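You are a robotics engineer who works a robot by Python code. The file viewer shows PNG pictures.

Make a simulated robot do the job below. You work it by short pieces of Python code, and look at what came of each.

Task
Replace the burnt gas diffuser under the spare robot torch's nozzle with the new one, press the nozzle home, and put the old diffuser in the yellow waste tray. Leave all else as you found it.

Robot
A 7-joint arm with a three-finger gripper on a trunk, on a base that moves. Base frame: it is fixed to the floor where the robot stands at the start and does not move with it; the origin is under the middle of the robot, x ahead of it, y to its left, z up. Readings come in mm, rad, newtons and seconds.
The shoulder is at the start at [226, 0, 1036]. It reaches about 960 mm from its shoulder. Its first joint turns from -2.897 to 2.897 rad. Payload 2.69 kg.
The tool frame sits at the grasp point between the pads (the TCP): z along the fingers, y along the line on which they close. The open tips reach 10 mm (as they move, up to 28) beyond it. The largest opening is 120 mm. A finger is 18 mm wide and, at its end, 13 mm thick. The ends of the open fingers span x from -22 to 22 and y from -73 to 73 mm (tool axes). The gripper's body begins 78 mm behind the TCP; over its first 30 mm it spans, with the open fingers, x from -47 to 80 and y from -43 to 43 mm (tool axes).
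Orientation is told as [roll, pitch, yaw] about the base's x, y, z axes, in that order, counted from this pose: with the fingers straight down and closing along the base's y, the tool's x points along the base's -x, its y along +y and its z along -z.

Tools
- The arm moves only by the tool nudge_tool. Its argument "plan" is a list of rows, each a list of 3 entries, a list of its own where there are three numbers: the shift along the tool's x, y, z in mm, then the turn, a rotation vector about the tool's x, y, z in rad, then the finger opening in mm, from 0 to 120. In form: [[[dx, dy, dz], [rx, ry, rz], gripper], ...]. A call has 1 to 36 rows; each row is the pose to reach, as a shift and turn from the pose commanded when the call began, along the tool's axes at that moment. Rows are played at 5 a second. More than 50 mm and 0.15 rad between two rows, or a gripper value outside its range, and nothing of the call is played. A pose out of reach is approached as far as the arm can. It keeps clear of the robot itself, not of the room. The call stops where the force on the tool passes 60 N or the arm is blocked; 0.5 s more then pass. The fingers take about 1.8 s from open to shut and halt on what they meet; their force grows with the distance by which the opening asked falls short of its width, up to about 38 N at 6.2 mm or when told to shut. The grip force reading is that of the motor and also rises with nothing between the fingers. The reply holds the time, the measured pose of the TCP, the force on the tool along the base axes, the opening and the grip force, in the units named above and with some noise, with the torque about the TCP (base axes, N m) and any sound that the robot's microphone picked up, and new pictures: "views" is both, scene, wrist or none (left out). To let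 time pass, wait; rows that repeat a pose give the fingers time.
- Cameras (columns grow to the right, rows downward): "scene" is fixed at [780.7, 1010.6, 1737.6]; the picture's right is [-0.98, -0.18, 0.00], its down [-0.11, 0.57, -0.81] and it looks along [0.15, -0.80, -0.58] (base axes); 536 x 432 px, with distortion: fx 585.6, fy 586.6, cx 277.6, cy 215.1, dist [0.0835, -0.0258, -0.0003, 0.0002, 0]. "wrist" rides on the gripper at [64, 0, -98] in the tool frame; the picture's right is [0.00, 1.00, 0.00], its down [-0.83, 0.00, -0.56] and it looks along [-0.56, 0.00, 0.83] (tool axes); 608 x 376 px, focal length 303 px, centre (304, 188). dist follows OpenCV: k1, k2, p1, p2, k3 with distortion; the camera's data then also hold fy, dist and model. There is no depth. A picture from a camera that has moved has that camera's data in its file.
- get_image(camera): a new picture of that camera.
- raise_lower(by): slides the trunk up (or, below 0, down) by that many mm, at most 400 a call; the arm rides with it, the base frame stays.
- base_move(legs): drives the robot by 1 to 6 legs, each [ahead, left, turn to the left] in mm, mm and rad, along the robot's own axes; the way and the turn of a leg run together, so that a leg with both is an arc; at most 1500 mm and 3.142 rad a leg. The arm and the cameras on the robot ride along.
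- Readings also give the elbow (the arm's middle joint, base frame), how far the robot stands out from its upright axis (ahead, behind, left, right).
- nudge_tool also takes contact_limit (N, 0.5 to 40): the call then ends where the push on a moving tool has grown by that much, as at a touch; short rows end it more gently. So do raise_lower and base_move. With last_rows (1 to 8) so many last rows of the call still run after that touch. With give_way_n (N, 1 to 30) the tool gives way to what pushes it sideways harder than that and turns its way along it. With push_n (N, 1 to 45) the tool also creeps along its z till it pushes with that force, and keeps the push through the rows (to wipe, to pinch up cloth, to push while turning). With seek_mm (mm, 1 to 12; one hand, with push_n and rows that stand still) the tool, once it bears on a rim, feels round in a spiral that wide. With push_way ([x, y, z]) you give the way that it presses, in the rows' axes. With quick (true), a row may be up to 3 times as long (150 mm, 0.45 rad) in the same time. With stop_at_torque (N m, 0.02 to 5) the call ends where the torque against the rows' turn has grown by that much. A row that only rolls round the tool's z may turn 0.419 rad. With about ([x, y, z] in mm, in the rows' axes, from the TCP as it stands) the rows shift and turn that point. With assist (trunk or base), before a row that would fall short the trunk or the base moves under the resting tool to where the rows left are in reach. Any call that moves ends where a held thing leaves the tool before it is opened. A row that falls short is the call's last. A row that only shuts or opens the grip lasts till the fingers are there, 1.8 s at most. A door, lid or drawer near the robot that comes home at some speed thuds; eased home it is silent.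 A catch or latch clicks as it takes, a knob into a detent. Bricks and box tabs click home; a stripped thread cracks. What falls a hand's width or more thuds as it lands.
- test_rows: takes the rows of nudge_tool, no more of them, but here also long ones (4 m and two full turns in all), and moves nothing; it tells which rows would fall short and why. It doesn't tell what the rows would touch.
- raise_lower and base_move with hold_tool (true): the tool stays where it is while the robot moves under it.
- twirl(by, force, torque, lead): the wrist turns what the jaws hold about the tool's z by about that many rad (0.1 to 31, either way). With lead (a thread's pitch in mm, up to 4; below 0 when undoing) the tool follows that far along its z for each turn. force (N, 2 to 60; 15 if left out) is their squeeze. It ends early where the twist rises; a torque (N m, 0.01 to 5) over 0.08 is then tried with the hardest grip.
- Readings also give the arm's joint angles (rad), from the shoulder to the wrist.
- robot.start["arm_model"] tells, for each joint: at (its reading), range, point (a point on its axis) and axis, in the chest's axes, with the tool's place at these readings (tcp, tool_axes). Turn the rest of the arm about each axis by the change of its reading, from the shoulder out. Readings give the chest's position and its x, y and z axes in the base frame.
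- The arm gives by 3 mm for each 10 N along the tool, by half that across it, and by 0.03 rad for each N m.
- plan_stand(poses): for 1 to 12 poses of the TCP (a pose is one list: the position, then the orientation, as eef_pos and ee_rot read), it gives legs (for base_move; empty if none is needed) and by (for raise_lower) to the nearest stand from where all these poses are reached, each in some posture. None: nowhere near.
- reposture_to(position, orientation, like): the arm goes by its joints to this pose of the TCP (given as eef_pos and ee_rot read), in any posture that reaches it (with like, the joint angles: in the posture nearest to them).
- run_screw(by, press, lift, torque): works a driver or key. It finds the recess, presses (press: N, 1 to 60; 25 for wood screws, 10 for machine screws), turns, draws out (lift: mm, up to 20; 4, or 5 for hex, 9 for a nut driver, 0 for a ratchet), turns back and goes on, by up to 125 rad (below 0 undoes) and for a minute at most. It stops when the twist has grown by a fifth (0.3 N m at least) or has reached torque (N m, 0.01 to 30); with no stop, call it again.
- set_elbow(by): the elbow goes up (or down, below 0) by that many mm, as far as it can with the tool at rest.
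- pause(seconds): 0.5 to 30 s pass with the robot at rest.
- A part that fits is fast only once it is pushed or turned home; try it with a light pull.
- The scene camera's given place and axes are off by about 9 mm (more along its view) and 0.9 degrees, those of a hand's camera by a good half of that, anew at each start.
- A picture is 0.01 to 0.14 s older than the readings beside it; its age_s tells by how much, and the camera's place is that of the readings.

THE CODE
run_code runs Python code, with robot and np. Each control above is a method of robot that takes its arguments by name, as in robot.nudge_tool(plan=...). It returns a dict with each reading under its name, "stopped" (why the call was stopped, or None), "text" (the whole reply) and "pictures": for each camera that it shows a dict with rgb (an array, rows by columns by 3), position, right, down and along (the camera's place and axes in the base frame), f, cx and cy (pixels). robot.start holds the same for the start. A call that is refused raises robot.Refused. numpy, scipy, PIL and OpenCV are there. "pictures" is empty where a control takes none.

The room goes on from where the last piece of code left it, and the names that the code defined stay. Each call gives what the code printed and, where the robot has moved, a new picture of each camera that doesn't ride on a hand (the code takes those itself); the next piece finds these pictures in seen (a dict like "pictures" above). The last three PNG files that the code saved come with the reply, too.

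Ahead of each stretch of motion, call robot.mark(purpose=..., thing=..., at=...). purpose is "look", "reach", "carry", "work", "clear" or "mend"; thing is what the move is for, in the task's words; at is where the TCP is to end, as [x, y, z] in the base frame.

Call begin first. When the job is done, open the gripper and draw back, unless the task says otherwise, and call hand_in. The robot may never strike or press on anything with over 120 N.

Request:
begin()

```text
The code runs in /workdir/runs/start0.
time_s: 0.0
eef_pos: [568.2, -437.0, 1096.2]
ee_rot: [0.001, 0.0, -0.001]
contact_force: [0.0, 0.9, 0.6]
moment: [0.0, 0.01, -0.02]
width: 120.1
grasp_force: 0.1
joint angles: [0.236, 1.953, 1.257, 1.23, 1.288, 1.976, 1.557]
elbow: [539.5, -113.0, 1180.7]
trunk travel left (down, up): [-613.0, 0.0]
robot x, y, heading: [-1.8, -0.2, -0.005]
stands out: [629.0, 306.0, 306.0, 519.0]
chest position: [126.2, -0.6, 1036.6]
chest axes: [[1.0, 0.0, 0.0], [0.0, 1.0, 0.0], [0.0, 0.0, 1.0]]
at 0 s; pictures: scene
```

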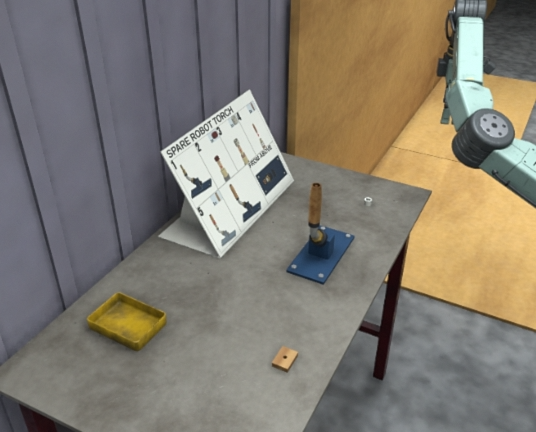

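```python
from PIL import Image
import cv2, json
print(robot.start.keys())
print(robot.start['arm_model'])
print([m for m in dir(robot) if not m.startswith('_')])
r=robot.get_image(camera='scene'); S0=r['pictures']['scene']
print({k:v for k,v in S0.items() if k!='rgb'})
r=robot.get_image(camera='wrist'); W0=r['pictures']['wrist']
print({k:v for k,v in W0.items() if k!='rgb'})
def save(rgb,name,box=None,s=2):
    im=Image.fromarray(np.asarray(rgb).astype(np.uint8))
    if box: im=im.crop(box)
    im=im.resize((int(im.width*s),int(im.height*s)),Image.BICUBIC); im.save(name)
save(S0['rgb'],'a.png',(150,80,310,270),6)
save(S0['rgb'],'b.png',(260,160,400,390),5)
save(W0['rgb'],'c.png',None,2)
```

```text
dict_keys(['stopped', 'text', 'time_s', 'eef_pos', 'ee_rot', 'contact_force', 'moment', 'width', 'grasp_force', 'joint angles', 'elbow', 'trunk travel left (down, up)', 'robot x, y, heading', 'stands out', 'chest position', 'chest axes', 'pictures', 'arm_model'])
{'at': [0.23544, 1.95337, 1.25716, 1.22958, 1.28823, 1.97641, 1.55666], 'range': [[-2.86234, 2.86234], [-1.15192, 2.16421], [-2.56563, 2.56563], [0.03491, 2.56563], [-2.86234, 2.86234], [-2.00713, 2.00713], [-3.00197, 3.00197]], 'point': [[100.0, 0.0, 100.0], [100.0, 0.0, 0.0], [197.4, -23.4, 40.3], [413.0, -109.6, 144.5], [445.4, -212.0, 199.0], [442.3, -437.0, 295.6], [442.3, -437.0, 225.6]], 'axis': [[0.0, 0.0, -1.0], [-0.2333, -0.9724, 0.0], [0.9021, -0.2164, 0.3733], [0.2734, -0.3828, -0.8825], [-0.0128, -0.9188, 0.3946], [0.9999, -0.014, -0.0001], [-0.0001, -0.0001, -1.0]], 'slides': [False, False, False, False, False, False, False], 'tcp': [442.3, -437.0, 60.2], 'tool_axes': [[-1.0, -0.0001, 0.0001], [-0.0001, 1.0, -0.0001], [-0.0001, -0.0001, -1.0]]}
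['Refused', 'start']
{'position': array([ 780.7, 1010.6, 1737.6]), 'right': array([-0.983 , -0.1838,  0.    ]), 'down': array([-0.1068,  0.5711, -0.8139]), 'along': array([ 0.1496, -0.8   , -0.581 ]), 'f': 585.6, 'cx': 277.6, 'cy': 215.1, 'fy': 586.6, 'dist': array([ 0.0835, -0.0258, -0.0003,  0.0002,  0.    ]), 'model': 'radial', 'age_s': 0.108}
{'position': array([ 503.9, -436.8, 1195.1]), 'right': array([-0.0056,  1.    , -0.0012]), 'down': array([0.8317, 0.0053, 0.5552]), 'along': array([ 0.5552,  0.0021, -0.8318]), 'f': 302.7, 'cx': 304.0, 'cy': 188.0, 'age_s': 0.111}
at 0 s; pictures: a.png, b.png, c.png
```

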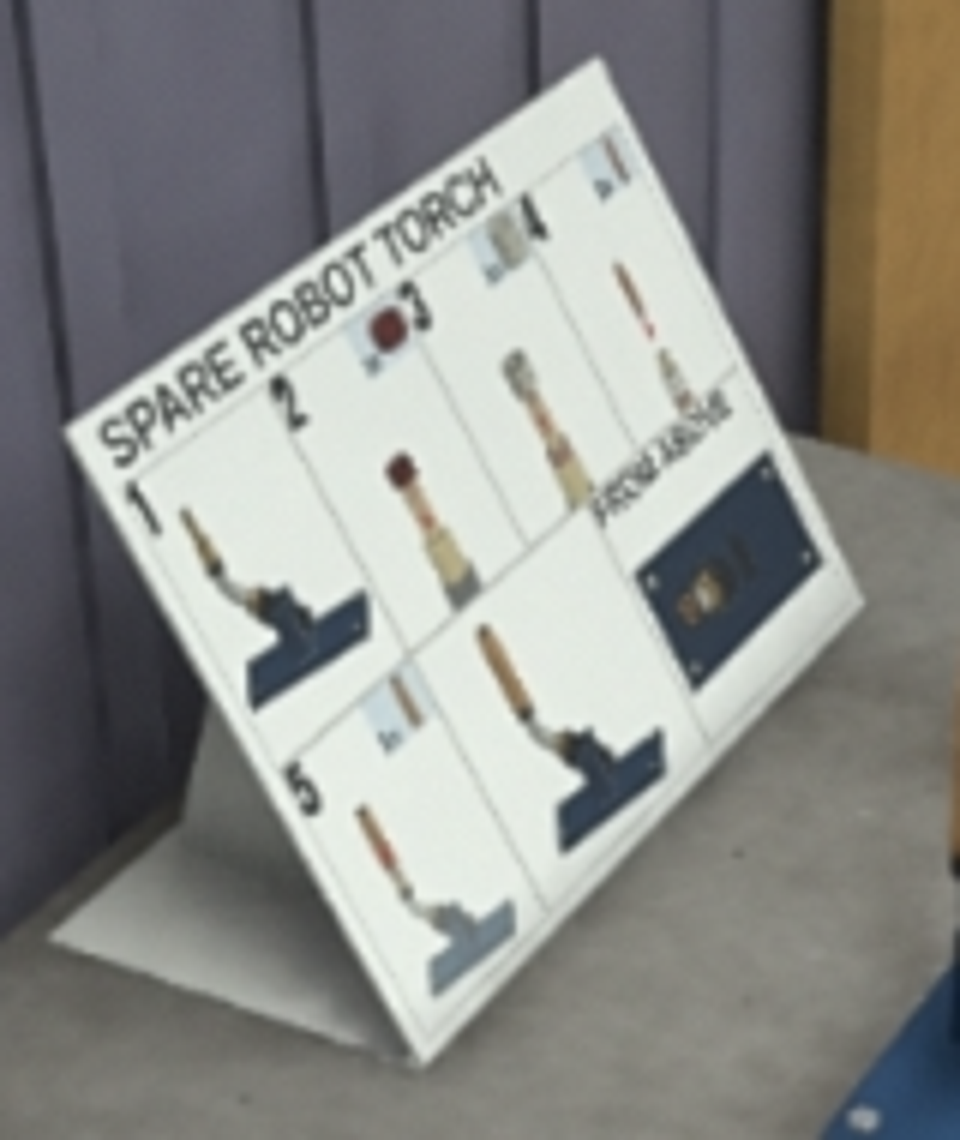

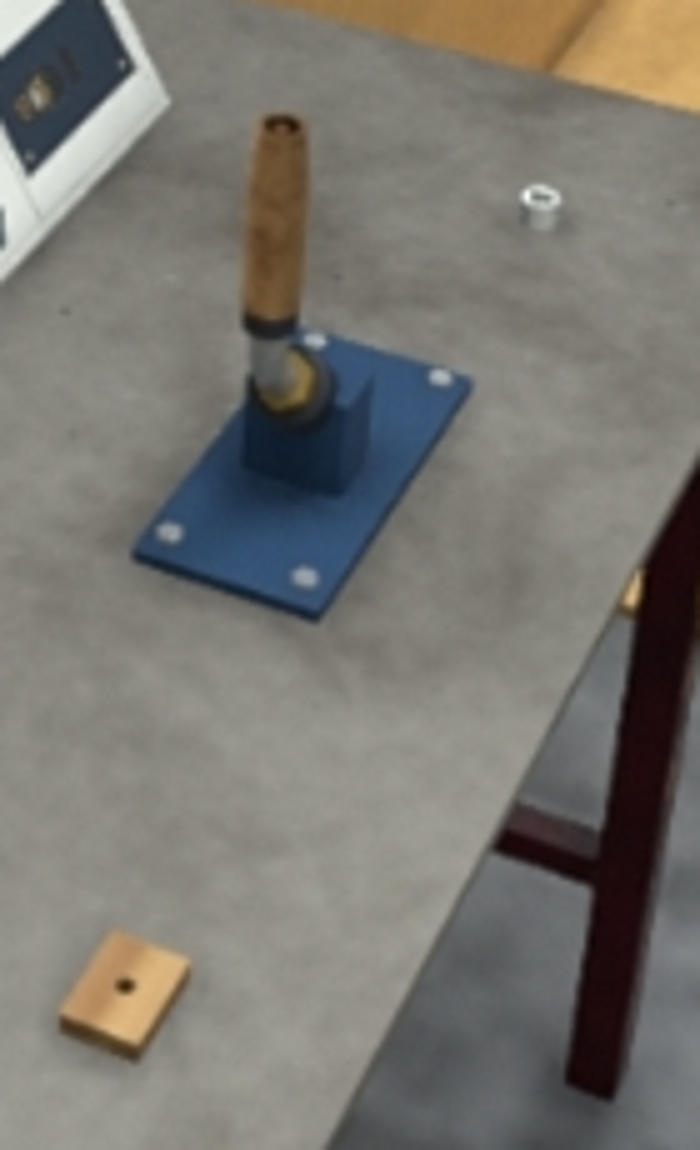

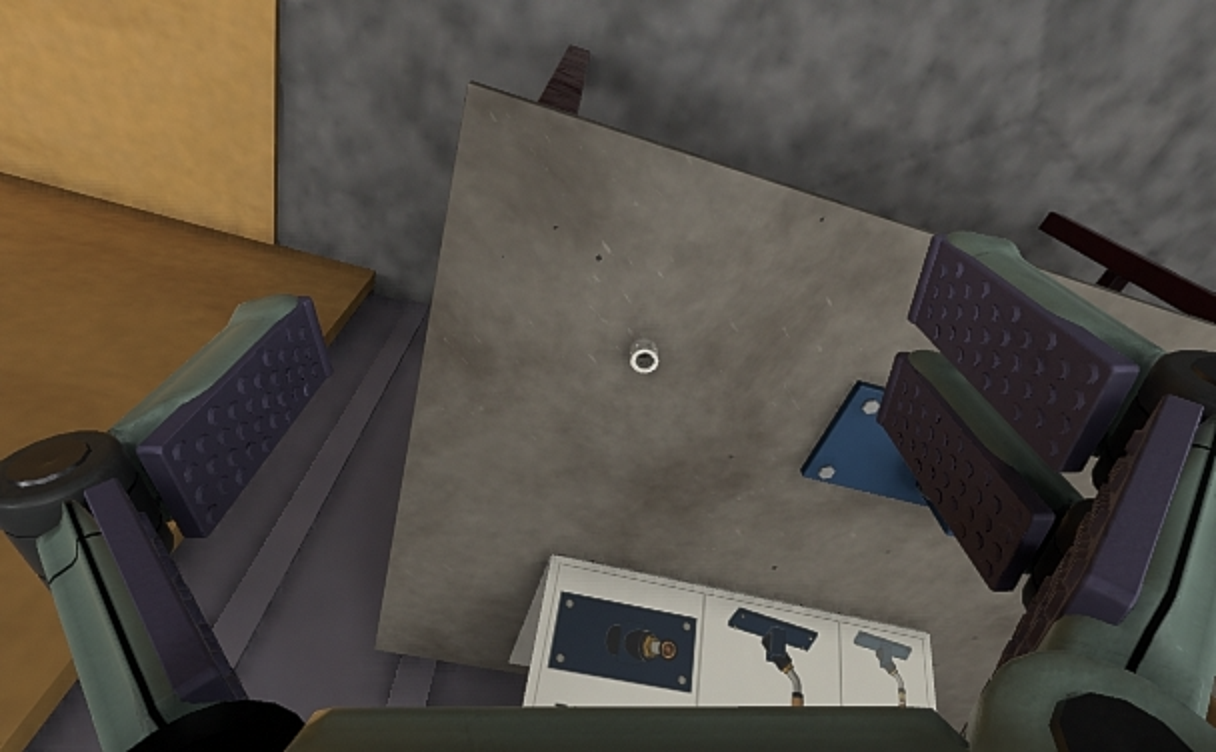

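```python
from scipy.spatial.transform import Rotation as Rot
def ray(P,u,v):
    if 'dist' in P:
        K=np.array([[P['f'],0,P['cx']],[0,P['fy'],P['cy']],[0,0,1]])
        x,y=cv2.undistortPoints(np.array([[[u,v]]],float),K,np.array(P['dist']))[0,0]
    else: x,y=(u-P['cx'])/P['f'],(v-P['cy'])/P['f']
    d=np.array(P['right'])*x+np.array(P['down'])*y+np.array(P['along'])
    return np.array(P['position']),d/np.linalg.norm(d)
def proj(P,X):
    d=np.array(X,float)-P['position']; z=d@P['along']; x=d@P['right']/z; y=d@P['down']/z
    if 'dist' in P:
        k1,k2,p1,p2,k3=P['dist']; r2=x*x+y*y; f=1+k1*r2+k2*r2*r2
        x,y=x*f+2*p1*x*y+p2*(r2+2*x*x),y*f+p1*(r2+2*y*y)+2*p2*x*y
    return np.array([P['cx']+P['f']*x,P['cy']+P.get('fy',P['f'])*y])
def tri(obs):
    A=np.zeros((3,3));b=np.zeros(3);rs=[ray(*o) for o in obs]
    for o,d in rs:
        M=np.eye(3)-np.outer(d,d);A+=M;b+=M@o
    X=np.linalg.solve(A,b)
    return X,[round(float(np.linalg.norm(np.cross(X-o,d))),1) for o,d in rs]
def onz(P,u,v,z):
    o,d=ray(P,u,v); return o+d*(z-o[2])/d[2]
np.set_printoptions(precision=3,suppress=True)
print('diff top',tri([(S0,260+541/5,160+196/5),(W0,644/2,360/2)]))
print('table corner',tri([(S0,432,191),(W0,470/2,84/2)]))
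print('bolt',tri([(S0,260+440/5,160+377/5),(W0,871/2,408/2)]))
print('bolt',tri([(S0,260+315/5,160+341/5),(W0,827/2,472/2)]))
print('card',tri([(S0,150+863/6,80+602/6),(W0,553/2,556/2)]))
# average several frames
def avg(cam,n=8):
    ps=[robot.get_image(camera=cam)['pictures'][cam] for i in range(n)]
    P=dict(ps[-1]);P['rgb']=np.mean([p['rgb'].astype(float) for p in ps],0)
    for k in ['position','right','down','along']: P[k]=np.mean([p[k] for p in ps],0)
    return P
SA=avg('scene',10)
src=np.float32([[150+65/6,80+430/6],[150+600/6,80+55/6],[150+863/6,80+602/6],[150+422/6,80+1068/6]])
H=cv2.getPerspectiveTransform(src-0.5,np.float32([[0,0],[1200,0],[1200,850],[0,850]]))
Image.fromarray(cv2.warpPerspective(SA['rgb'].astype(np.uint8),H,(1200,850),flags=cv2.INTER_LANCZOS4)).save('a.png')
WA=avg('wrist',6)
save(WA['rgb'],'b.png',(290,150,350,210),12)
save(SA['rgb'],'c.png',(290,170,350,270),10)
print(robot.get_image(camera='scene')['text'])
```

```text
diff top (array([ 772.723, -410.532,  788.21 ]), [11.3, 11.3])
table corner (array([ 581.088, -530.903,  763.315]), [16.5, 16.5])
bolt (array([ 814.16, -220.15,  795.42]), [11.3, 11.3])
bolt (array([ 884.706, -241.109,  794.389]), [9.4, 9.4])
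card (array([1009.558, -492.788,  779.475]), [3.5, 3.5])
taken
at 0 s; pictures: a.png, b.png, c.png
```

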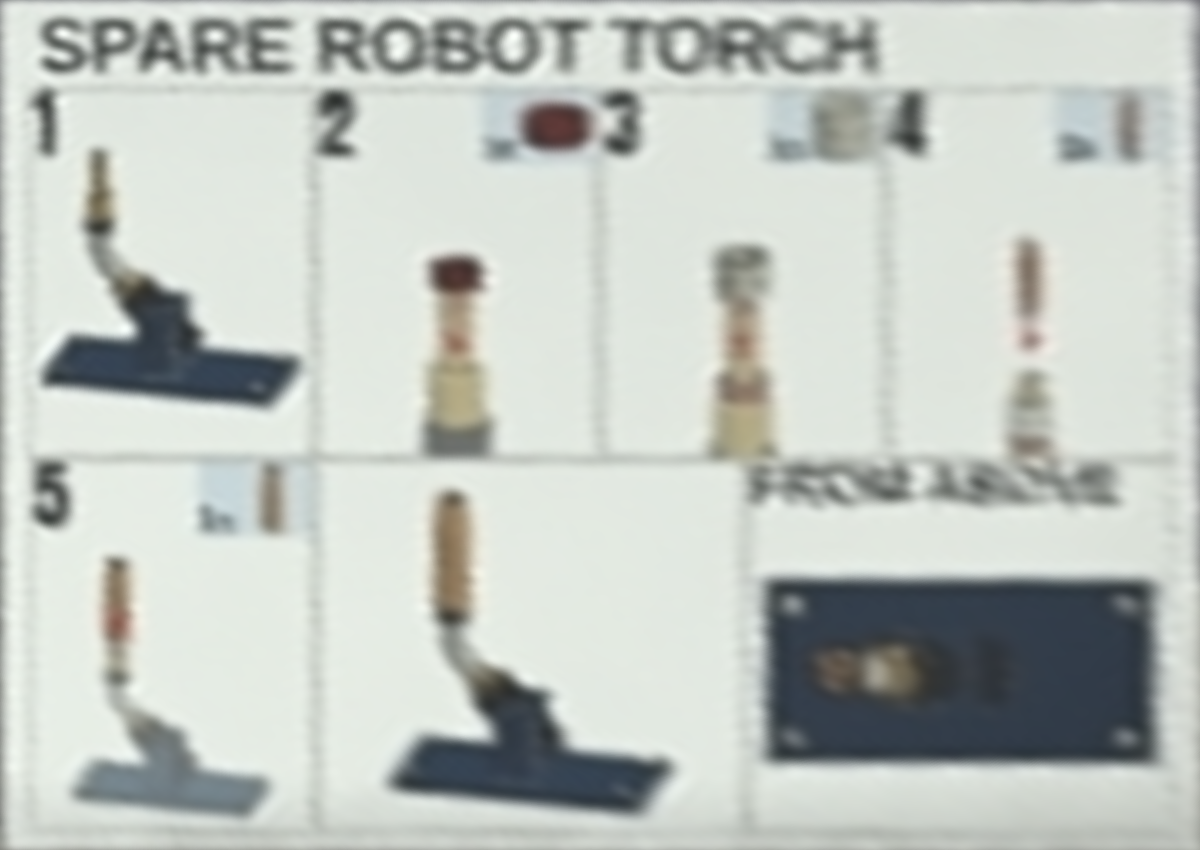

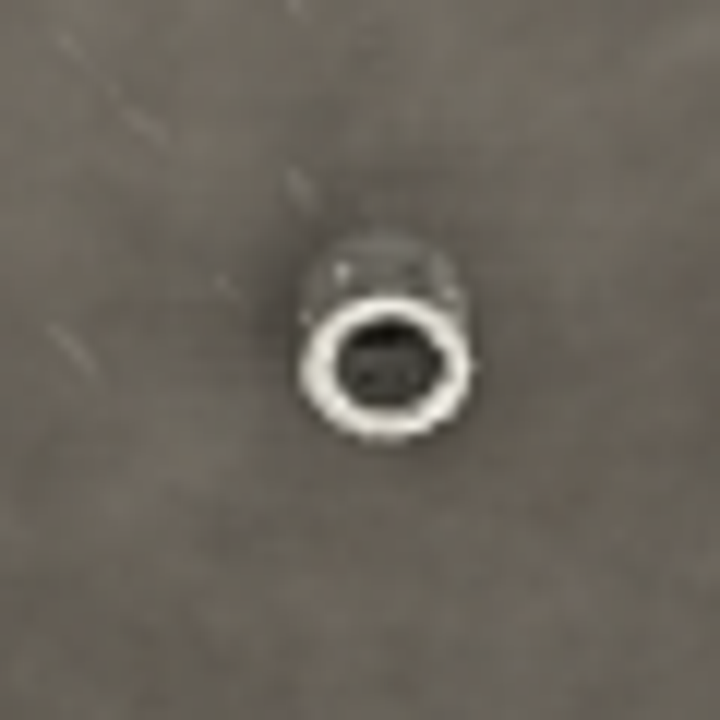

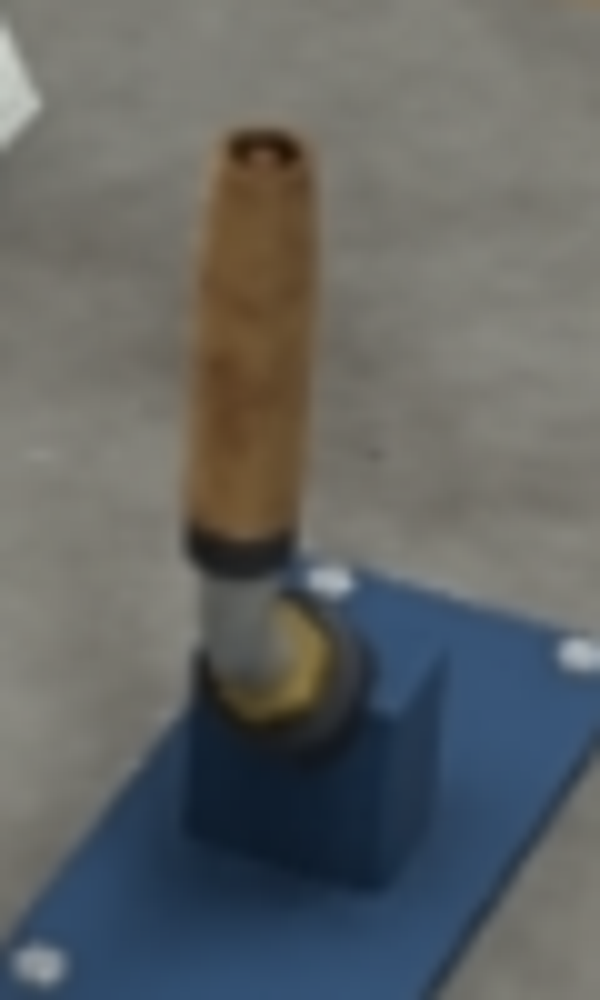

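```python
for z in (770,785):
    print(z)
    for n,(u,v) in dict(pl1=(260+133/5,160+553/5),pl2=(260+318/5,160+613/5),pl3=(260+473/5,160+379/5),block=(285,357),tray=(127,322),diff=(368,204),corner=(432,191),cardR=(294,180),cardL=(220,258),edge=(313,431),cornerL=(0,390)).items():
        print(n,onz(S0,u,v,z))
for y in (-120,-100,-80,-60,-40):
    for (u,v) in [(316.5,185),(314,224)]:
        o,d=ray(S0,u,v); print(y,o+d*(y-o[1])/d[1],end=' ')
    print()
for z in (770,785):
  for n,(u,v) in dict(diff=(322,176),corner=(235,42),b1=(435.5,204),b2=(413.5,236),pc1=(430,191),pc2=(401,237),cardR=(276.5,278),cardL=(465,317),cornerfar=(188,325)).items(): print(n,onz(W0,u,v,z))
```

```text
770
pl1 [963.656 -90.64  770.   ]
pl2 [867.111 -63.562 770.   ]
pl3 [ 807.344 -265.404  770.   ]
block [919.589 182.732 770.   ]
tray [1287.171  147.194  770.   ]
diff [ 781.02  -424.787  770.   ]
corner [ 597.538 -528.818  770.   ]
cardR [1014.221 -515.003  770.   ]
cardL [1140.839 -107.722  770.   ]
edge [837.974 345.63  770.   ]
cornerL [1459.658  362.526  770.   ]
785
pl1 [960.82  -73.568 785.   ]
pl2 [865.772 -46.91  785.   ]
pl3 [ 806.931 -245.623  785.   ]
block [917.436 195.565 785.   ]
tray [1279.319  160.579  785.   ]
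diff [ 781.015 -402.536  785.   ]
corner [ 600.377 -504.953  785.   ]
cardR [1010.601 -491.353  785.   ]
cardL [1135.256  -90.386  785.   ]
edge [837.086 355.938 785.   ]
cornerL [1449.133  372.572  785.   ]
-120 [ 901.382 -120.    1013.056] -120 [ 903.091 -120.     901.936] 
-100 [ 899.247 -100.    1025.873] -100 [ 900.926 -100.     916.719] 
-80 [ 897.112  -80.    1038.69 ] -80 [898.761 -80.    931.501] 
-60 [ 894.977  -60.    1051.507] -60 [896.596 -60.    946.284] 
-40 [ 892.843  -40.    1064.324] -40 [894.43  -40.    961.067] 
diff [ 763.723 -406.255  770.   ]
corner [ 563.964 -525.123  770.   ]
b1 [ 819.812 -205.553  770.   ]
b2 [ 895.221 -228.484  770.   ]
pc1 [ 792.397 -221.675  770.   ]
pc2 [ 897.92  -251.594  770.   ]
cardR [1015.967 -492.39   770.   ]
cardL [1150.764  -54.217  770.   ]
cornerfar [1188.216 -714.346  770.   ]
diff [ 754.555 -407.333  785.   ]
corner [ 561.845 -522.007  785.   ]
b1 [ 808.665 -213.713  785.   ]
b2 [ 881.413 -235.835  785.   ]
pc1 [ 782.217 -229.266  785.   ]
pc2 [ 884.016 -258.129  785.   ]
cardR [ 997.898 -490.429  785.   ]
cardL [1127.939  -67.717  785.   ]
cornerfar [1164.07  -704.553  785.   ]
at 0 s; pictures: none, as the robot has not moved
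```

```python
AM=robot.start['arm_model']
q0=np.array(AM['at']);PT=np.array(AM['point']);AX=np.array(AM['axis']);RG=np.array(AM['range'])
AX=AX/np.linalg.norm(AX,axis=1)[:,None]
R0=np.diag([-1.,1,-1])
def fk(q):
    R=np.eye(3);t=np.zeros(3);pts=[]
    for i in range(7):
        pts.append(R@PT[i]+t)
        Ri=Rot.from_rotvec(AX[i]*(q[i]-q0[i])).as_matrix()
        t=t+R@(PT[i]-Ri@PT[i]);R=R@Ri
    return R@np.array(AM['tcp'])+t,R@np.array(AM['tool_axes']).T,np.array(pts)
def rpy2R(r): return Rot.from_euler('xyz',r).as_matrix()@R0
def R2rpy(R): return Rot.from_matrix(R@R0.T).as_euler('xyz')
from scipy.optimize import least_squares
def ik(p,R,base,qi,dz=0):
    Rb=Rot.from_euler('z',base[2]).as_matrix();c=np.array([base[0],base[1],0])+Rb@np.array([126,0,1036+dz])
    pl=Rb.T@(np.array(p)-c);Rl=Rb.T@R
    mid=RG.mean(1);hw=(RG[:,1]-RG[:,0])/2
    def f(q):
        a,b,_=fk(q);return np.r_[(a-pl),300*Rot.from_matrix(b@Rl.T).as_rotvec(),0.3*(q-qi),1.0*((q-mid)/hw)**8]
    s=least_squares(f,np.clip(qi,RG[:,0]+1e-3,RG[:,1]-1e-3),bounds=(RG[:,0],RG[:,1]))
    return s.x,np.linalg.norm(s.fun[:6]),fk(s.x)[2]@Rb.T+c
targets=[(895,-85,1125),(895,-85,985),(900,60,835),(1285,150,790),(765,-406,780)]
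print(robot.plan_stand(poses=[list(t)+[0,0,0] for t in targets])['text'])
for base in [(250,0,0),(330,60,0),(380,100,0),(400,170,0),(400,170,-0.3),(420,230,-0.3)]:
    print(base)
    for t in targets:
        q,e,pts=ik(t,R0,base,q0);print('  ',t,q,round(e,1),pts[3].round())
```

```text
legs: [[375.0, 150.0, 0.0]]
by: 0.0
(250, 0, 0)
   (895, -85, 1125) [-0.785  2.06   1.114  1.665  1.003  1.921  2.042] 0.0 [ 718.  197. 1219.]
   (895, -85, 985) [-0.837  1.881  1.282  1.939  1.174  1.715  1.965] 0.0 [ 729.  230. 1155.]
   (900, 60, 835) [-1.178  1.691  1.549  2.065  1.454  1.533  2.255] 0.0 [ 645.  317. 1080.]
   (1285, 150, 790) [-0.393  1.569  1.647  0.458  1.571  1.375  3.002] 86.5 [ 822.  105. 1033.]
   (765, -406, 780) [0.048 1.617 1.66  1.816 1.547 1.473 1.281] 0.0 [ 834.  -52. 1050.]
(330, 60, 0)
   (895, -85, 1125) [-0.703  2.053  1.002  1.845  0.914  1.912  1.739] 0.0 [ 812.  238. 1220.]
   (895, -85, 985) [-0.74   1.876  1.201  2.124  1.114  1.707  1.669] 0.0 [ 829.  265. 1156.]
   (900, 60, 835) [-1.178  1.693  1.514  2.341  1.444  1.527  1.979] 0.0 [ 725.  376. 1082.]
   (1285, 150, 790) [-0.363  1.56   1.59   0.489  1.571  1.524  3.002] 15.6 [ 905.  155. 1032.]
   (765, -406, 780) [0.269 1.615 1.659 1.768 1.545 1.476 1.108] 0.0 [ 894.  -69. 1049.]
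(380, 100, 0)
   (895, -85, 1125) [-0.588  2.05   0.951  1.915  0.871  1.907  1.535] 0.0 [ 880.  248. 1220.]
   (895, -85, 985) [-0.621  1.874  1.162  2.2    1.083  1.702  1.467] 0.0 [ 901.  271. 1157.]
   (900, 60, 835) [-1.118  1.692  1.489  2.486  1.433  1.524  1.772] 0.0 [ 794.  406. 1082.]
   (1285, 150, 790) [-0.516  1.577  1.621  0.885  1.534  1.536  2.773] 0.0 [ 937.  247. 1037.]
   (765, -406, 780) [0.425 1.611 1.659 1.69  1.541 1.479 1.03 ] 0.0 [ 919.  -80. 1047.]
(400, 170, 0)
   (895, -85, 1125) [-0.346  2.055  1.006  1.839  0.916  1.91   1.389] 0.0 [ 928.  247. 1220.]
   (895, -85, 985) [-0.384  1.88   1.206  2.118  1.114  1.703  1.319] 0.0 [ 953.  267. 1158.]
   (900, 60, 835) [-0.874  1.696  1.49   2.49   1.431  1.52   1.524] 0.0 [ 882.  421. 1084.]
   (1285, 150, 790) [-0.49   1.592  1.64   1.044  1.518  1.522  2.59 ] 0.0 [ 960.  308. 1041.]
   (765, -406, 780) [0.629 1.6   1.659 1.416 1.528 1.489 1.1  ] 0.0 [ 896.  -70. 1044.]
(400, 170, -0.3)
   (895, -85, 1125) [-0.877  2.049  0.937  1.932  0.86   1.907  1.501] 0.0 [ 891.  248. 1220.]
   (895, -85, 985) [-0.907  1.872  1.151  2.218  1.075  1.703  1.432] 0.0 [ 913.  271. 1156.]
   (900, 60, 835) [-1.416  1.689  1.483  2.514  1.431  1.526  1.742] 0.0 [ 804.  409. 1082.]
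   (1285, 150, 790) [-0.851  1.583  1.627  0.964  1.529  1.531  2.73 ] 0.0 [ 941.  262. 1038.]
   (765, -406, 780) [0.145 1.614 1.661 1.689 1.539 1.476 1.011] 0.0 [ 926.  -83. 1048.]
(420, 230, -0.3)
   (895, -85, 1125) [-0.663  2.053  0.983  1.872  0.897  1.909  1.365] 0.0 [ 936.  246. 1220.]
   (895, -85, 985) [-0.699  1.877  1.187  2.154  1.102  1.703  1.295] 0.0 [ 961.  265. 1157.]
   (900, 60, 835) [-1.201  1.693  1.482  2.525  1.428  1.522  1.515] 0.0 [ 885.  421. 1083.]
   (1285, 150, 790) [-0.833  1.597  1.644  1.109  1.515  1.517  2.567] 0.0 [ 964.  316. 1043.]
   (765, -406, 780) [0.322 1.604 1.661 1.458 1.527 1.485 1.065] 0.0 [ 908.  -75. 1045.]
at 0 s; pictures: scene
```

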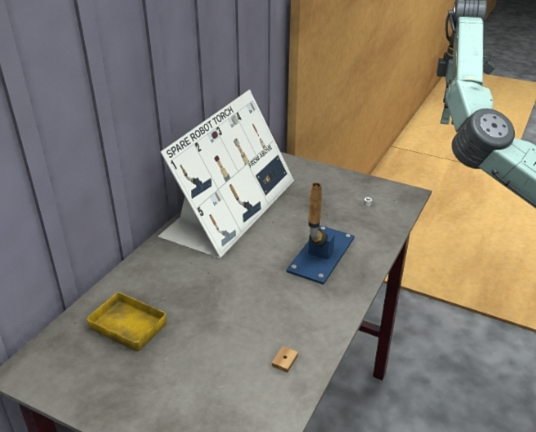

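```python
r=robot.get_image(camera='wrist');print(r.keys())
print(np.array([robot.get_image(camera='wrist')['pictures']['wrist']['position'] for i in range(5)]))
def show(r):
    global last
    last=r;print(r['text'])
robot.mark(purpose='reach',thing='nozzle',at=[808,-377,1096])
r=robot.base_move(legs=[[240,60,0]]);show(r)
W1=avg('wrist',5);S1=avg('scene',5)
save(W1['rgb'],'a.png')
print({k:v for k,v in W1.items() if k!='rgb'})
```

```text
dict_keys(['stopped', 'text', 'taken', 'pictures'])
[[ 503.9 -436.8 1195.1]
 [ 503.9 -436.8 1195.1]
 [ 503.9 -436.8 1195.1]
 [ 503.9 -436.8 1195.1]
 [ 503.9 -436.8 1195.1]]
time_s: 2.1
eef_pos: [811.8, -378.2, 1096.4]
ee_rot: [0.001, 0.0, -0.001]
contact_force: [-0.4, -0.3, -0.1]
moment: [-0.02, 0.02, -0.02]
width: 120.1
grasp_force: 0.1
joint angles: [0.236, 1.953, 1.257, 1.23, 1.288, 1.976, 1.557]
elbow: [785.2, -50.2, 1179.8]
trunk travel left (down, up): [-613.0, 0.0]
robot x, y, heading: [246.1, 54.2, 0.001]
stands out: [629.0, 306.0, 306.0, 519.0]
chest position: [369.9, 58.7, 1034.9]
chest axes: [[1.0, 0.0002, -0.0002], [-0.0002, 1.0, -0.0001], [0.0002, 0.0001, 1.0]]
{'position': array([ 746.9, -377.5, 1195.3]), 'right': array([-0.004,  1.   , -0.001]), 'down': array([0.832, 0.004, 0.555]), 'along': array([ 0.555,  0.001, -0.832]), 'f': 302.7, 'cx': 304.0, 'cy': 188.0, 'age_s': 0.116}
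at 2 s; pictures: scene, a.png
```

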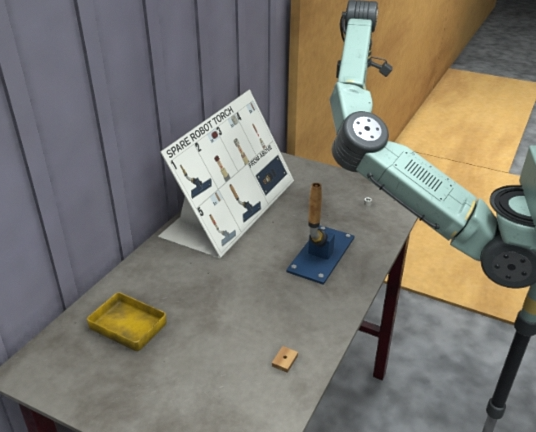

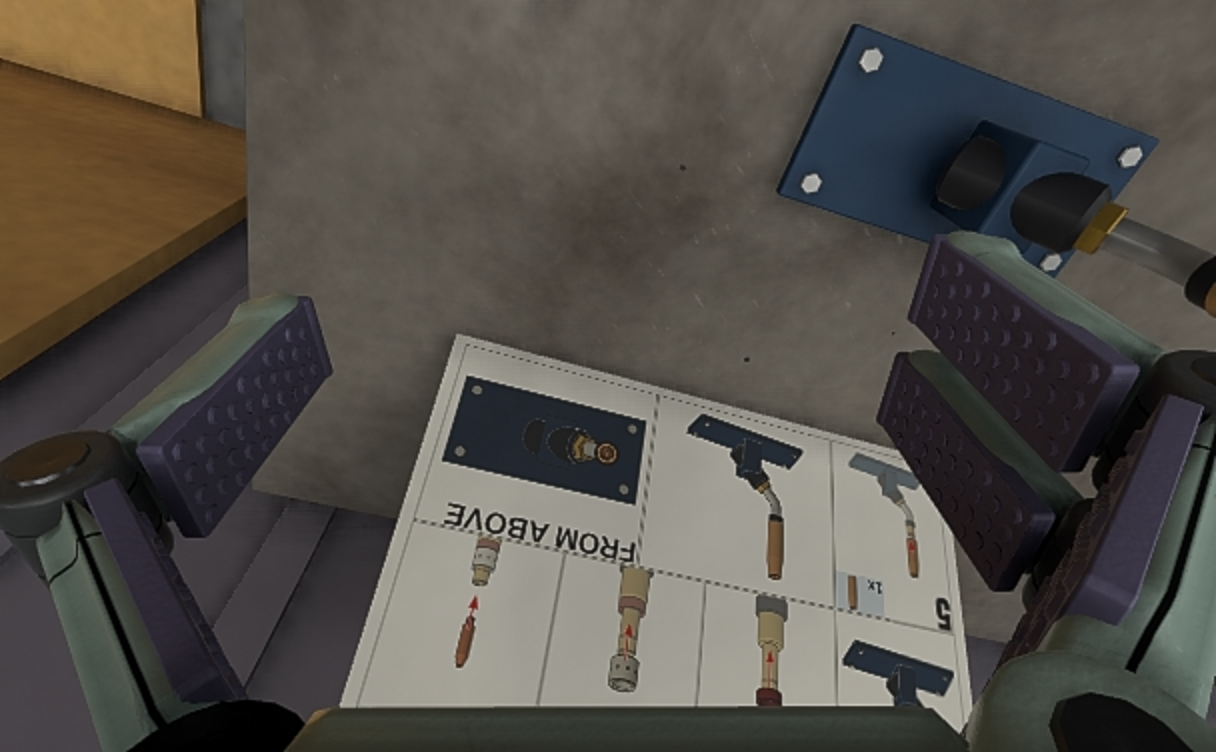

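```python
def h(u,v): return (u/2-0.25,v/2-0.25)
for n,a,b in [('b1',(871,408),(871,60)),('b2',(827,472),(811,183)),('cardR',(553,556),(457,335)),('spot',(774,568),(747,359)),('spot2',(731,457),(683,167)),('far',(376,650),(252,490))]:
    print(n,tri([(W0,*h(*a)),(W1,*h(*b))]))
print('b3',onz(W1,*h(1130,157),782),'b4',onz(W1,*h(1051,262),782))
print('collar',tri([(W1,*h(1203,282)),(S0,314,224)]))
save(W1['rgb'][::-1,::-1],'a.png',(110,15,420,190),4.5)
```

```text
b1 (array([ 787.011, -230.008,  813.478]), [0.3, 0.3])
b2 (array([ 855.947, -250.108,  812.051]), [0.4, 0.4])
cardR (array([ 968.016, -487.916,  809.35 ]), [0.2, 0.2])
spot (array([ 992.057, -271.165,  802.719]), [0.0, 0.0])
spot2 (array([ 849.436, -330.16 ,  800.927]), [0.0, 0.0])
far (array([1126.591, -690.145,  807.767]), [0.1, 0.1])
b3 [846.739 -33.321 782.   ] b4 [920.811 -55.194 782.   ]
collar (array([886.401, -84.005, 923.15 ]), [13.7, 13.7])
at 2 s; pictures: a.png
```

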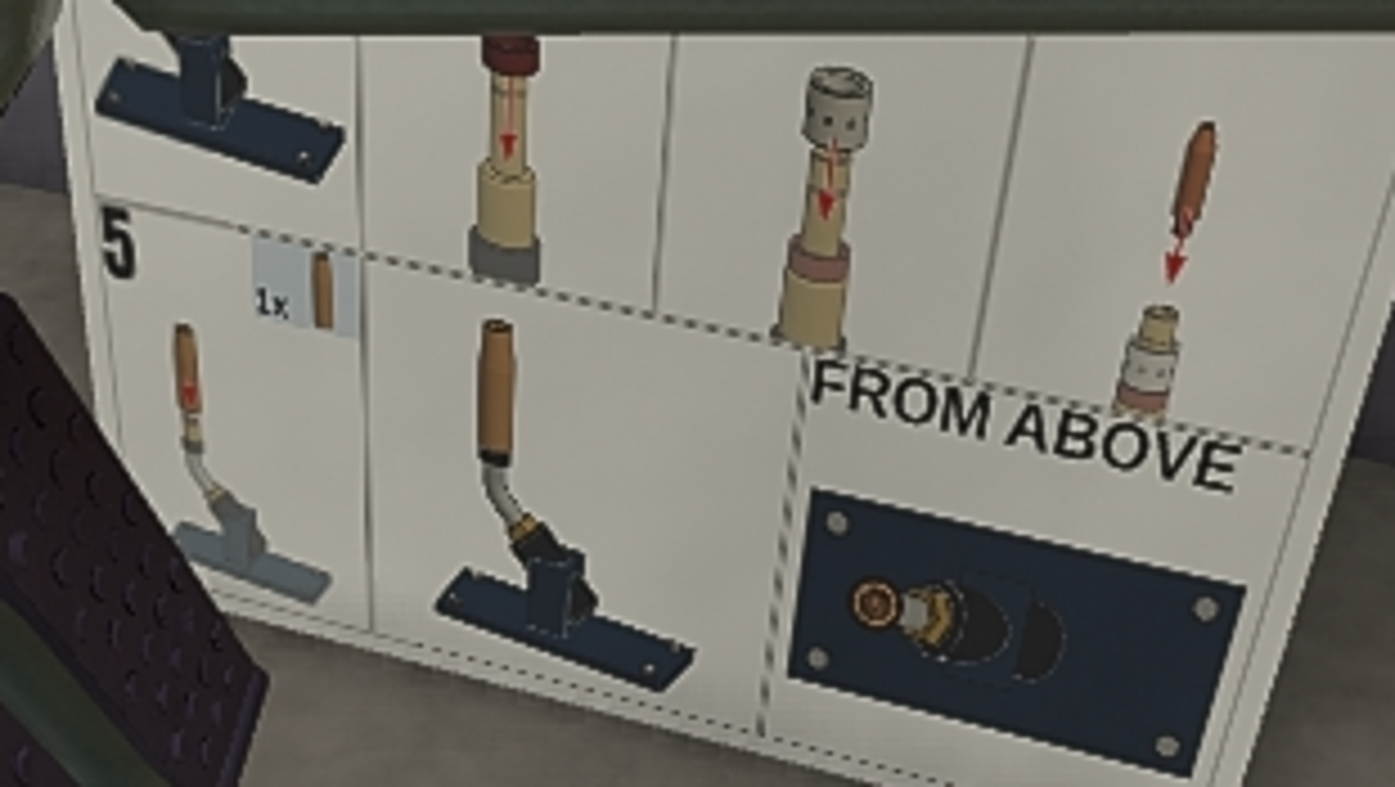

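```python
def adj(P,x):
    Q=dict(P);Rm=Rot.from_rotvec(x[:3]).as_matrix()
    for k in('right','down','along'):Q[k]=Rm@P[k]
    Q['position']=P['position']+x[3:6];return Q
def s5(u,v): return (260+u/5-0.5,160+v/5-0.5)
cor=[((787,-230,813.5),s5(440,377)),((856,-250,812),s5(315,341)),(onz(W1,*h(1130,157),812),s5(305,577)),(onz(W1,*h(1051,262),812),s5(170,532)),((968,-488,809),(150+863/6-.5,80+602/6-.5)),(onz(W0,*h(470,84),801),(431.5,190.5))]
s=least_squares(lambda x:np.r_[np.concatenate([proj(adj(S0,x),X)-uv for X,uv in cor]),x[:3]/0.012,x[3:]/8],np.zeros(6));print(s.x,s.fun)
sx=s.x;SC=adj(S0,sx)
c,e=tri([(W1,*h(1203,282)),(SC,313.7,224)]);print(c,e)
o,d=ray(SC,316,184.6);print(o+d*(c[1]-o[1])/d[1])
for n,(u,v) in dict(block=(285,360),tray=(127,325),diff=(368,204)).items(): print(n,onz(SC,u,v,801))
print(onz(W0,321.7,180,818))
```

```text
[-0.011  0.015 -0.014 -5.548  5.391 -1.048] [ 0.154  0.163 -0.259  0.371 -0.012  0.461 -0.07   0.546  0.517 -0.978
 -0.085 -0.663 -0.943  1.29  -1.186 -0.694  0.674 -0.131]
[867.011 -96.969 932.666] [0.1, 0.1]
[ 867.473  -96.969 1041.189]
block [883.114 204.715 801.   ]
tray [1236.051  170.311  801.   ]
diff [ 740.673 -406.477  801.   ]
[ 741.281 -409.879  818.   ]
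at 2 s; pictures: none, as the robot has not moved
```

```python
def camR(P):
    M=np.array([P['right'],P['down'],P['along']]).T;U,_,V=np.linalg.svd(M);return U@V
LOG=[(robot.start,W0),(last,W1)]
def handeye():
    ts=[];Rs=[]
    for r,P in LOG:
        R=rpy2R(r['ee_rot']);Rs.append(R.T@camR(P))
    Rtc=Rot.from_matrix(Rs).mean().as_matrix()
    for r,P in LOG:
        R=camR(P)@Rtc.T;ts.append(R.T@(P['position']-np.array(r['eef_pos'])))
    return Rtc,np.mean(ts,0)
def toolpose(P=None):
    if P is None:P=robot.get_image(camera='wrist')['pictures']['wrist']
    Rtc,t=HE;R=camR(P)@Rtc.T;return P['position']-R@t,R
HE=handeye();print(HE,toolpose())
CP,CR=toolpose();CW=120.
def mkrows(wps,step=40,astep=0.12):
    rows=[];p,R,w=CP.copy(),CR.copy(),CW
    for wp in wps:
        p1=np.array(wp[0],float);R1=wp[1] if wp[1] is not None else R;w1=wp[2] if wp[2] is not None else w
        st=wp[3] if len(wp)>3 else step
        rv=Rot.from_matrix(R1@R.T).as_rotvec()
        n=max(1,int(np.ceil(np.linalg.norm(p1-p)/st)),int(np.ceil(np.linalg.norm(rv)/astep)))
        for i in range(1,n+1):
            a=i/n;pi=p+(p1-p)*a;Ri=Rot.from_rotvec(rv*a).as_matrix()@R
            rows.append([[float(v) for v in CR.T@(pi-CP)],[float(v) for v in Rot.from_matrix(CR.T@Ri).as_rotvec()],float(w+(w1-w)*a)])
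        p,R,w=p1,R1,w1
    return rows,(p,R,w)
def brief(r):
    print({k:r[k] for k in r if k not in('text','pictures','stands out','chest axes','chest position','robot x, y, heading')})
def go(wps,step=40,**kw):
    global CP,CR,CW,last
    rows,end=mkrows(wps,step)
    r=robot.nudge_tool(plan=rows,**kw);last=r
    P=robot.get_image(camera='wrist')['pictures']['wrist'];LOG.append((r,P))
    CP,CR,CW=end
    p,R=toolpose(P)
    if r['stopped'] or 'push_n' in kw or 'give_way_n' in kw: CP,CR=p,R;print(r['text'])
    else: brief(r)
    print('pose',p,R2rpy(R).round(4),'cmd',CP)
    return r
robot.mark(purpose='reach',thing='nozzle',at=[867,-97,1005])
wps=[((845,-160,1098),R0,90)]
print(robot.test_rows(plan=mkrows(wps)[0])['text'])
go(wps)
W2=avg('wrist',5);save(W2['rgb'],'a.png')
```

```text
(array([[ 0.006, -0.832, -0.555],
       [ 1.   ,  0.006,  0.001],
       [ 0.002, -0.555,  0.832]]), array([ 64.601,   0.484, -98.899])) (array([ 811.47 , -378.007, 1096.38 ]), array([[-1.   ,  0.002, -0.   ],
       [ 0.002,  1.   ,  0.001],
       [ 0.   ,  0.001, -1.   ]]))
every row is in reach
{'stopped': None, 'time_s': 3.8, 'eef_pos': [843.6, -161.5, 1098.1], 'ee_rot': [-0.008, -0.004, -0.002], 'contact_force': [-0.3, 0.4, 0.7], 'moment': [0.0, -0.02, -0.01], 'width': 90.0, 'grasp_force': 0.1, 'joint angles': [-0.422, 1.95, 1.093, 1.719, 1.094, 1.941, 1.662], 'elbow': [781.3, 165.8, 1186.2], "joints allow a turn about the tool's z of": [1.222, -4.712], 'trunk travel left (down, up)': [-613.0, 0.0]}
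pose [ 843.028 -163.314 1096.488] [-0.007 -0.004 -0.003] cmd [ 845. -160. 1098.]
at 4 s; pictures: scene, a.png
```

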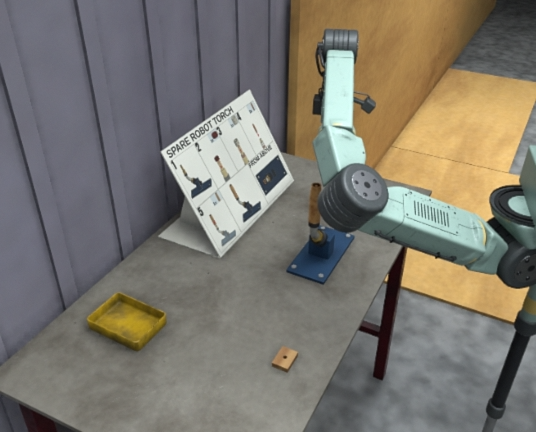

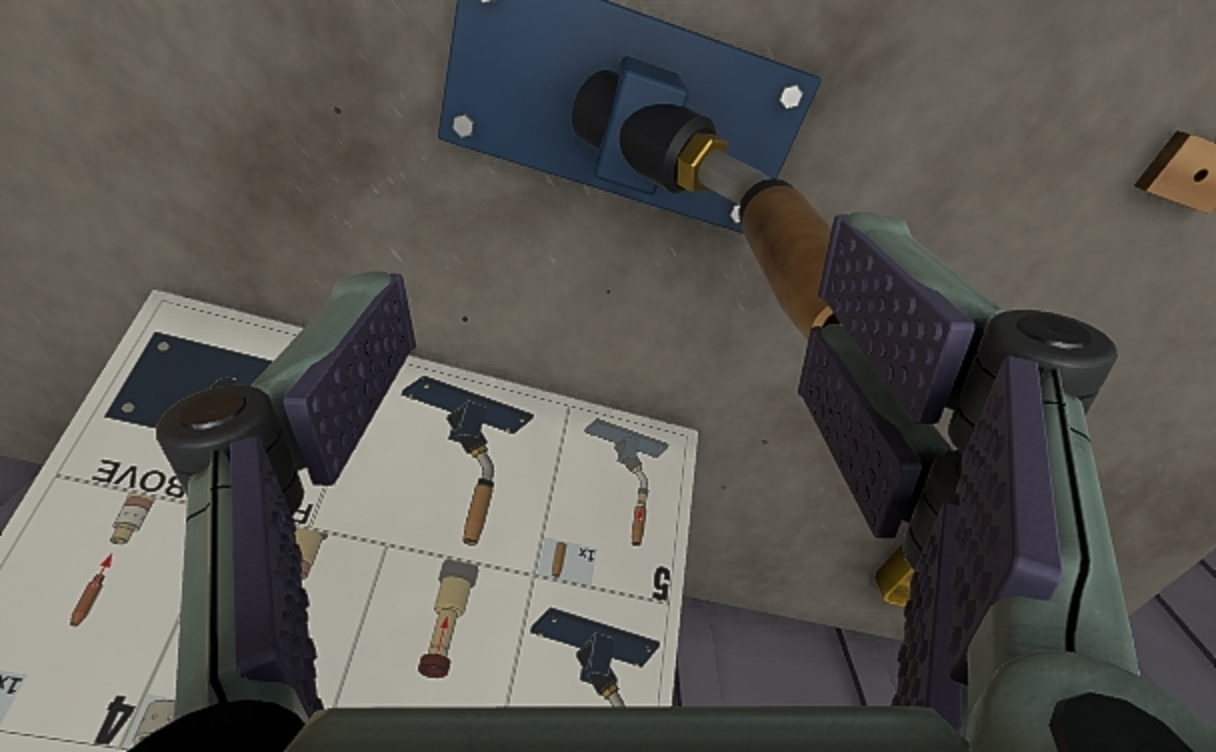

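```python
print(LOG[-1][1]['position'],W2['position'])
for i in range(3):
    P=robot.get_image(camera='wrist')['pictures']['wrist'];print(P['position'],toolpose(P)[0],R2rpy(toolpose(P)[1]))
W2=avg('wrist',5)
for n,a,b,c in [('b2',(827,472),(811,183),(463,125)),('cardR',(553,556),(457,335),(154,290)),('spot',(774,568),(747,359),(465,319)),('spot2',(731,457),(683,167),(337,110))]:
    print(n,tri([(W0,*h(*a)),(W1,*h(*b)),(W2,*h(*c))]),tri([(W1,*h(*b)),(W2,*h(*c))]))
print('b3',tri([(W1,*h(1130,157)),(W2,*h(791,96))]))
print('collar',tri([(W1,*h(1208,284)),(W2,*h(767,203))]))
print(proj(W2,(867,-97,1041))*2)
```

```text
[ 778.  -162.  1195.1] [ 778.  -162.  1195.1]
[ 778.  -162.  1195.1] [ 843.028 -163.314 1096.488] [-0.007 -0.004 -0.003]
[ 778.  -162.  1195.1] [ 843.028 -163.314 1096.488] [-0.007 -0.004 -0.003]
[ 778.  -162.  1195.1] [ 843.028 -163.314 1096.488] [-0.007 -0.004 -0.003]
b2 (array([ 855.031, -251.072,  813.913]), [0.9, 0.5, 0.5]) (array([ 855.155, -251.442,  814.715]), [0.1, 0.1])
cardR (array([ 968.45 , -487.852,  808.121]), [0.6, 0.7, 1.1]) (array([ 969.332, -488.957,  805.917]), [0.7, 0.7])
spot (array([ 992.611, -270.864,  802.008]), [0.2, 0.1, 0.2]) (array([ 992.808, -270.84 ,  801.475]), [0.0, 0.0])
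spot2 (array([ 849.491, -330.185,  800.942]), [0.1, 0.1, 0.1]) (array([ 849.495, -330.194,  801.041]), [0.1, 0.1])
b3 (array([838.816, -59.815, 813.827]), [0.2, 0.2])
collar (array([865.07 , -95.218, 933.479]), [2.5, 2.5])
[833.868 335.771]
at 4 s; pictures: none, as the robot has not moved
```

```python
go([((860,-115,1094),R0,65),((866,-97,1075),R0,55)],step=30)
W3=avg('wrist',5);save(W3['rgb'],'a.png');save(W3['rgb'],'b.png',(244,90,364,240),7)
print(W3['position'])
```

```text
{'stopped': None, 'time_s': 4.8, 'eef_pos': [865.3, -98.5, 1075.1], 'ee_rot': [0.001, -0.004, -0.001], 'contact_force': [0.4, -1.3, 1.1], 'moment': [0.03, -0.03, 0.03], 'width': 54.9, 'grasp_force': 0.0, 'joint angles': [-0.606, 1.925, 1.114, 1.789, 1.1, 1.906, 1.796], 'elbow': [756.7, 223.2, 1177.2], "joints allow a turn about the tool's z of": [1.222, -4.887], 'trunk travel left (down, up)': [-613.0, 0.0]}
pose [ 865.089  -98.506 1074.655] [ 0.001 -0.004 -0.002] cmd [ 866.  -97. 1075.]
[ 800.1  -98.  1173.3]
at 5 s; pictures: scene, a.png, b.png
```

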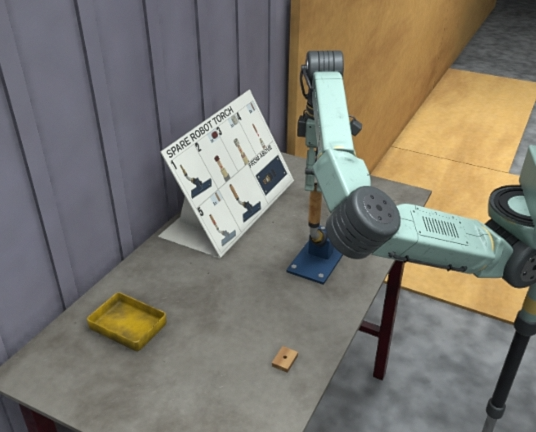

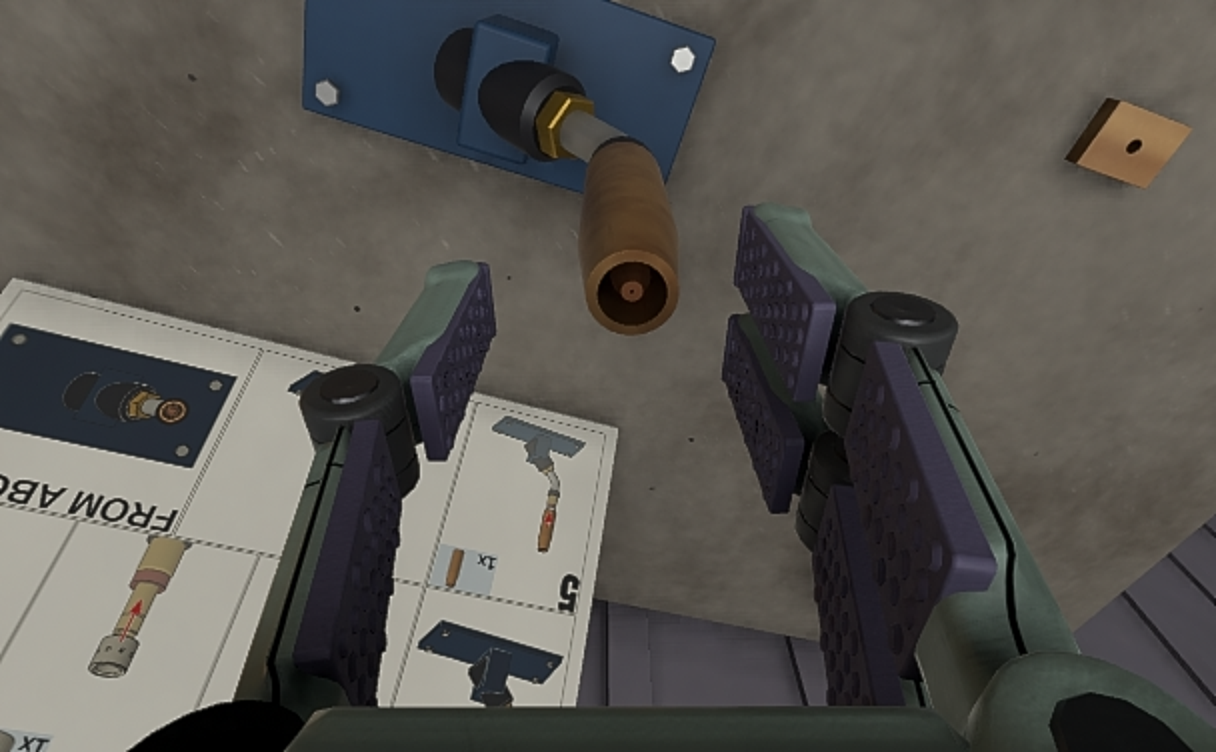

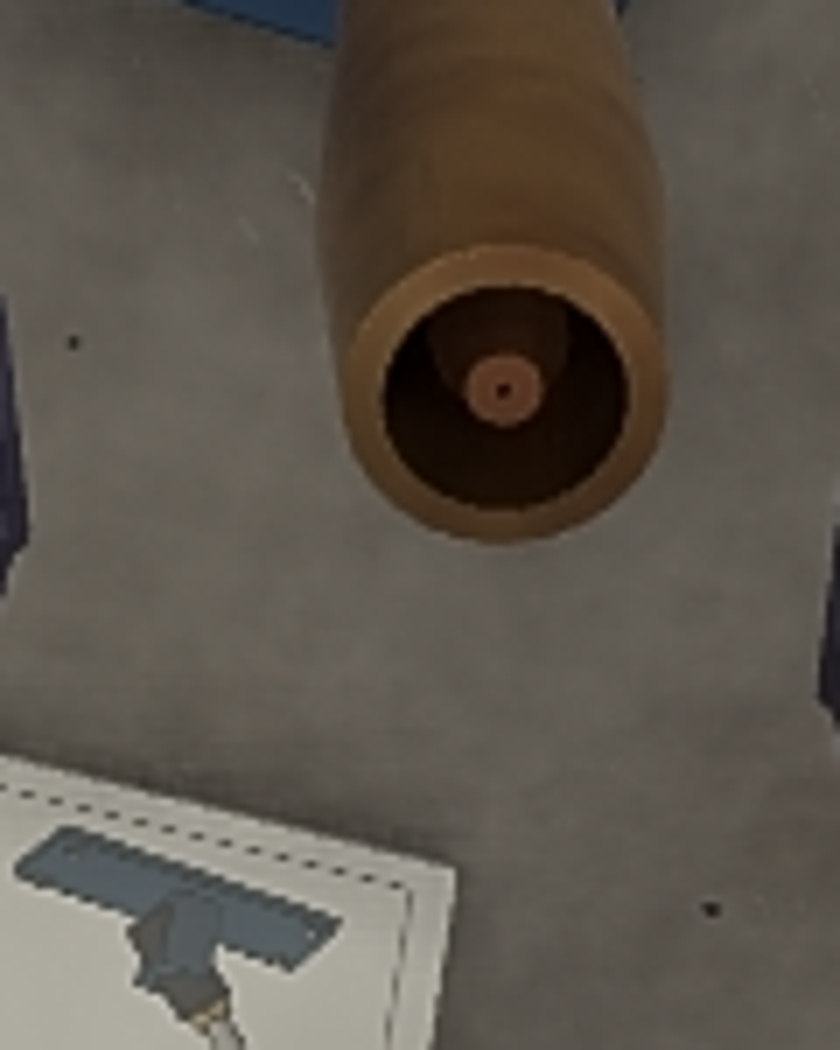

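```python
from PIL import ImageDraw
def overlay(P,name,box,s,circles=(),pts=(),lines=(),gain=1.5):
    im=Image.fromarray(np.clip(P['rgb']*gain,0,255).astype(np.uint8)).crop(box);im=im.resize((int(im.width*s),int(im.height*s)),Image.BICUBIC);d=ImageDraw.Draw(im)
    f=lambda X:tuple((proj(P,X)+0.5-np.array(box[:2]))*s)
    for c in circles:
        Rc=c[2] if len(c)>2 else np.eye(3)
        for a in np.linspace(0,2*np.pi,48,endpoint=False):
            u,v=f(np.array(c[0])+Rc@np.array([c[1]*np.cos(a),c[1]*np.sin(a),0]));d.ellipse((u-1,v-1,u+1,v+1),fill=(0,255,0))
    for X in pts:
        u,v=f(X);d.ellipse((u-2.5,v-2.5,u+2.5,v+2.5),fill=(255,0,0))
    for a,b in lines:d.line([f(a),f(b)],fill=(0,255,255))
    if name: im.save(name)
    return im
for z in (1035,1038,1041,1044):print(onz(W3,315.8,145.7,z))
N=onz(W3,315.8,145.7,1040)
cs=[((N[0],N[1],1040),11.2),((N[0],N[1],1012),13.5),((N[0],N[1],975),13.5),((N[0],N[1],937),13.5)]
overlay(W2,'a.png',(350,70,450,190),8,cs)
overlay(W3,'b.png',(265,55,365,175),8,cs)
p,R=toolpose(W3)
ls=[(p+R@np.array([x,y,25]),p+R@np.array([x,y,-15])) for x,y in [(9,-27.5),(-9,-27.5),(22,27.5),(4,27.5),(-4,27.5),(-22,27.5)]]
overlay(W3,'c.png',(190,90,430,270),5,lines=ls,gain=2)
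```

```text
[ 867.46   -91.963 1035.   ]
[ 865.999  -92.094 1038.   ]
[ 864.538  -92.225 1041.   ]
[ 863.077  -92.356 1044.   ]
at 5 s; pictures: a.png, b.png, c.png
```

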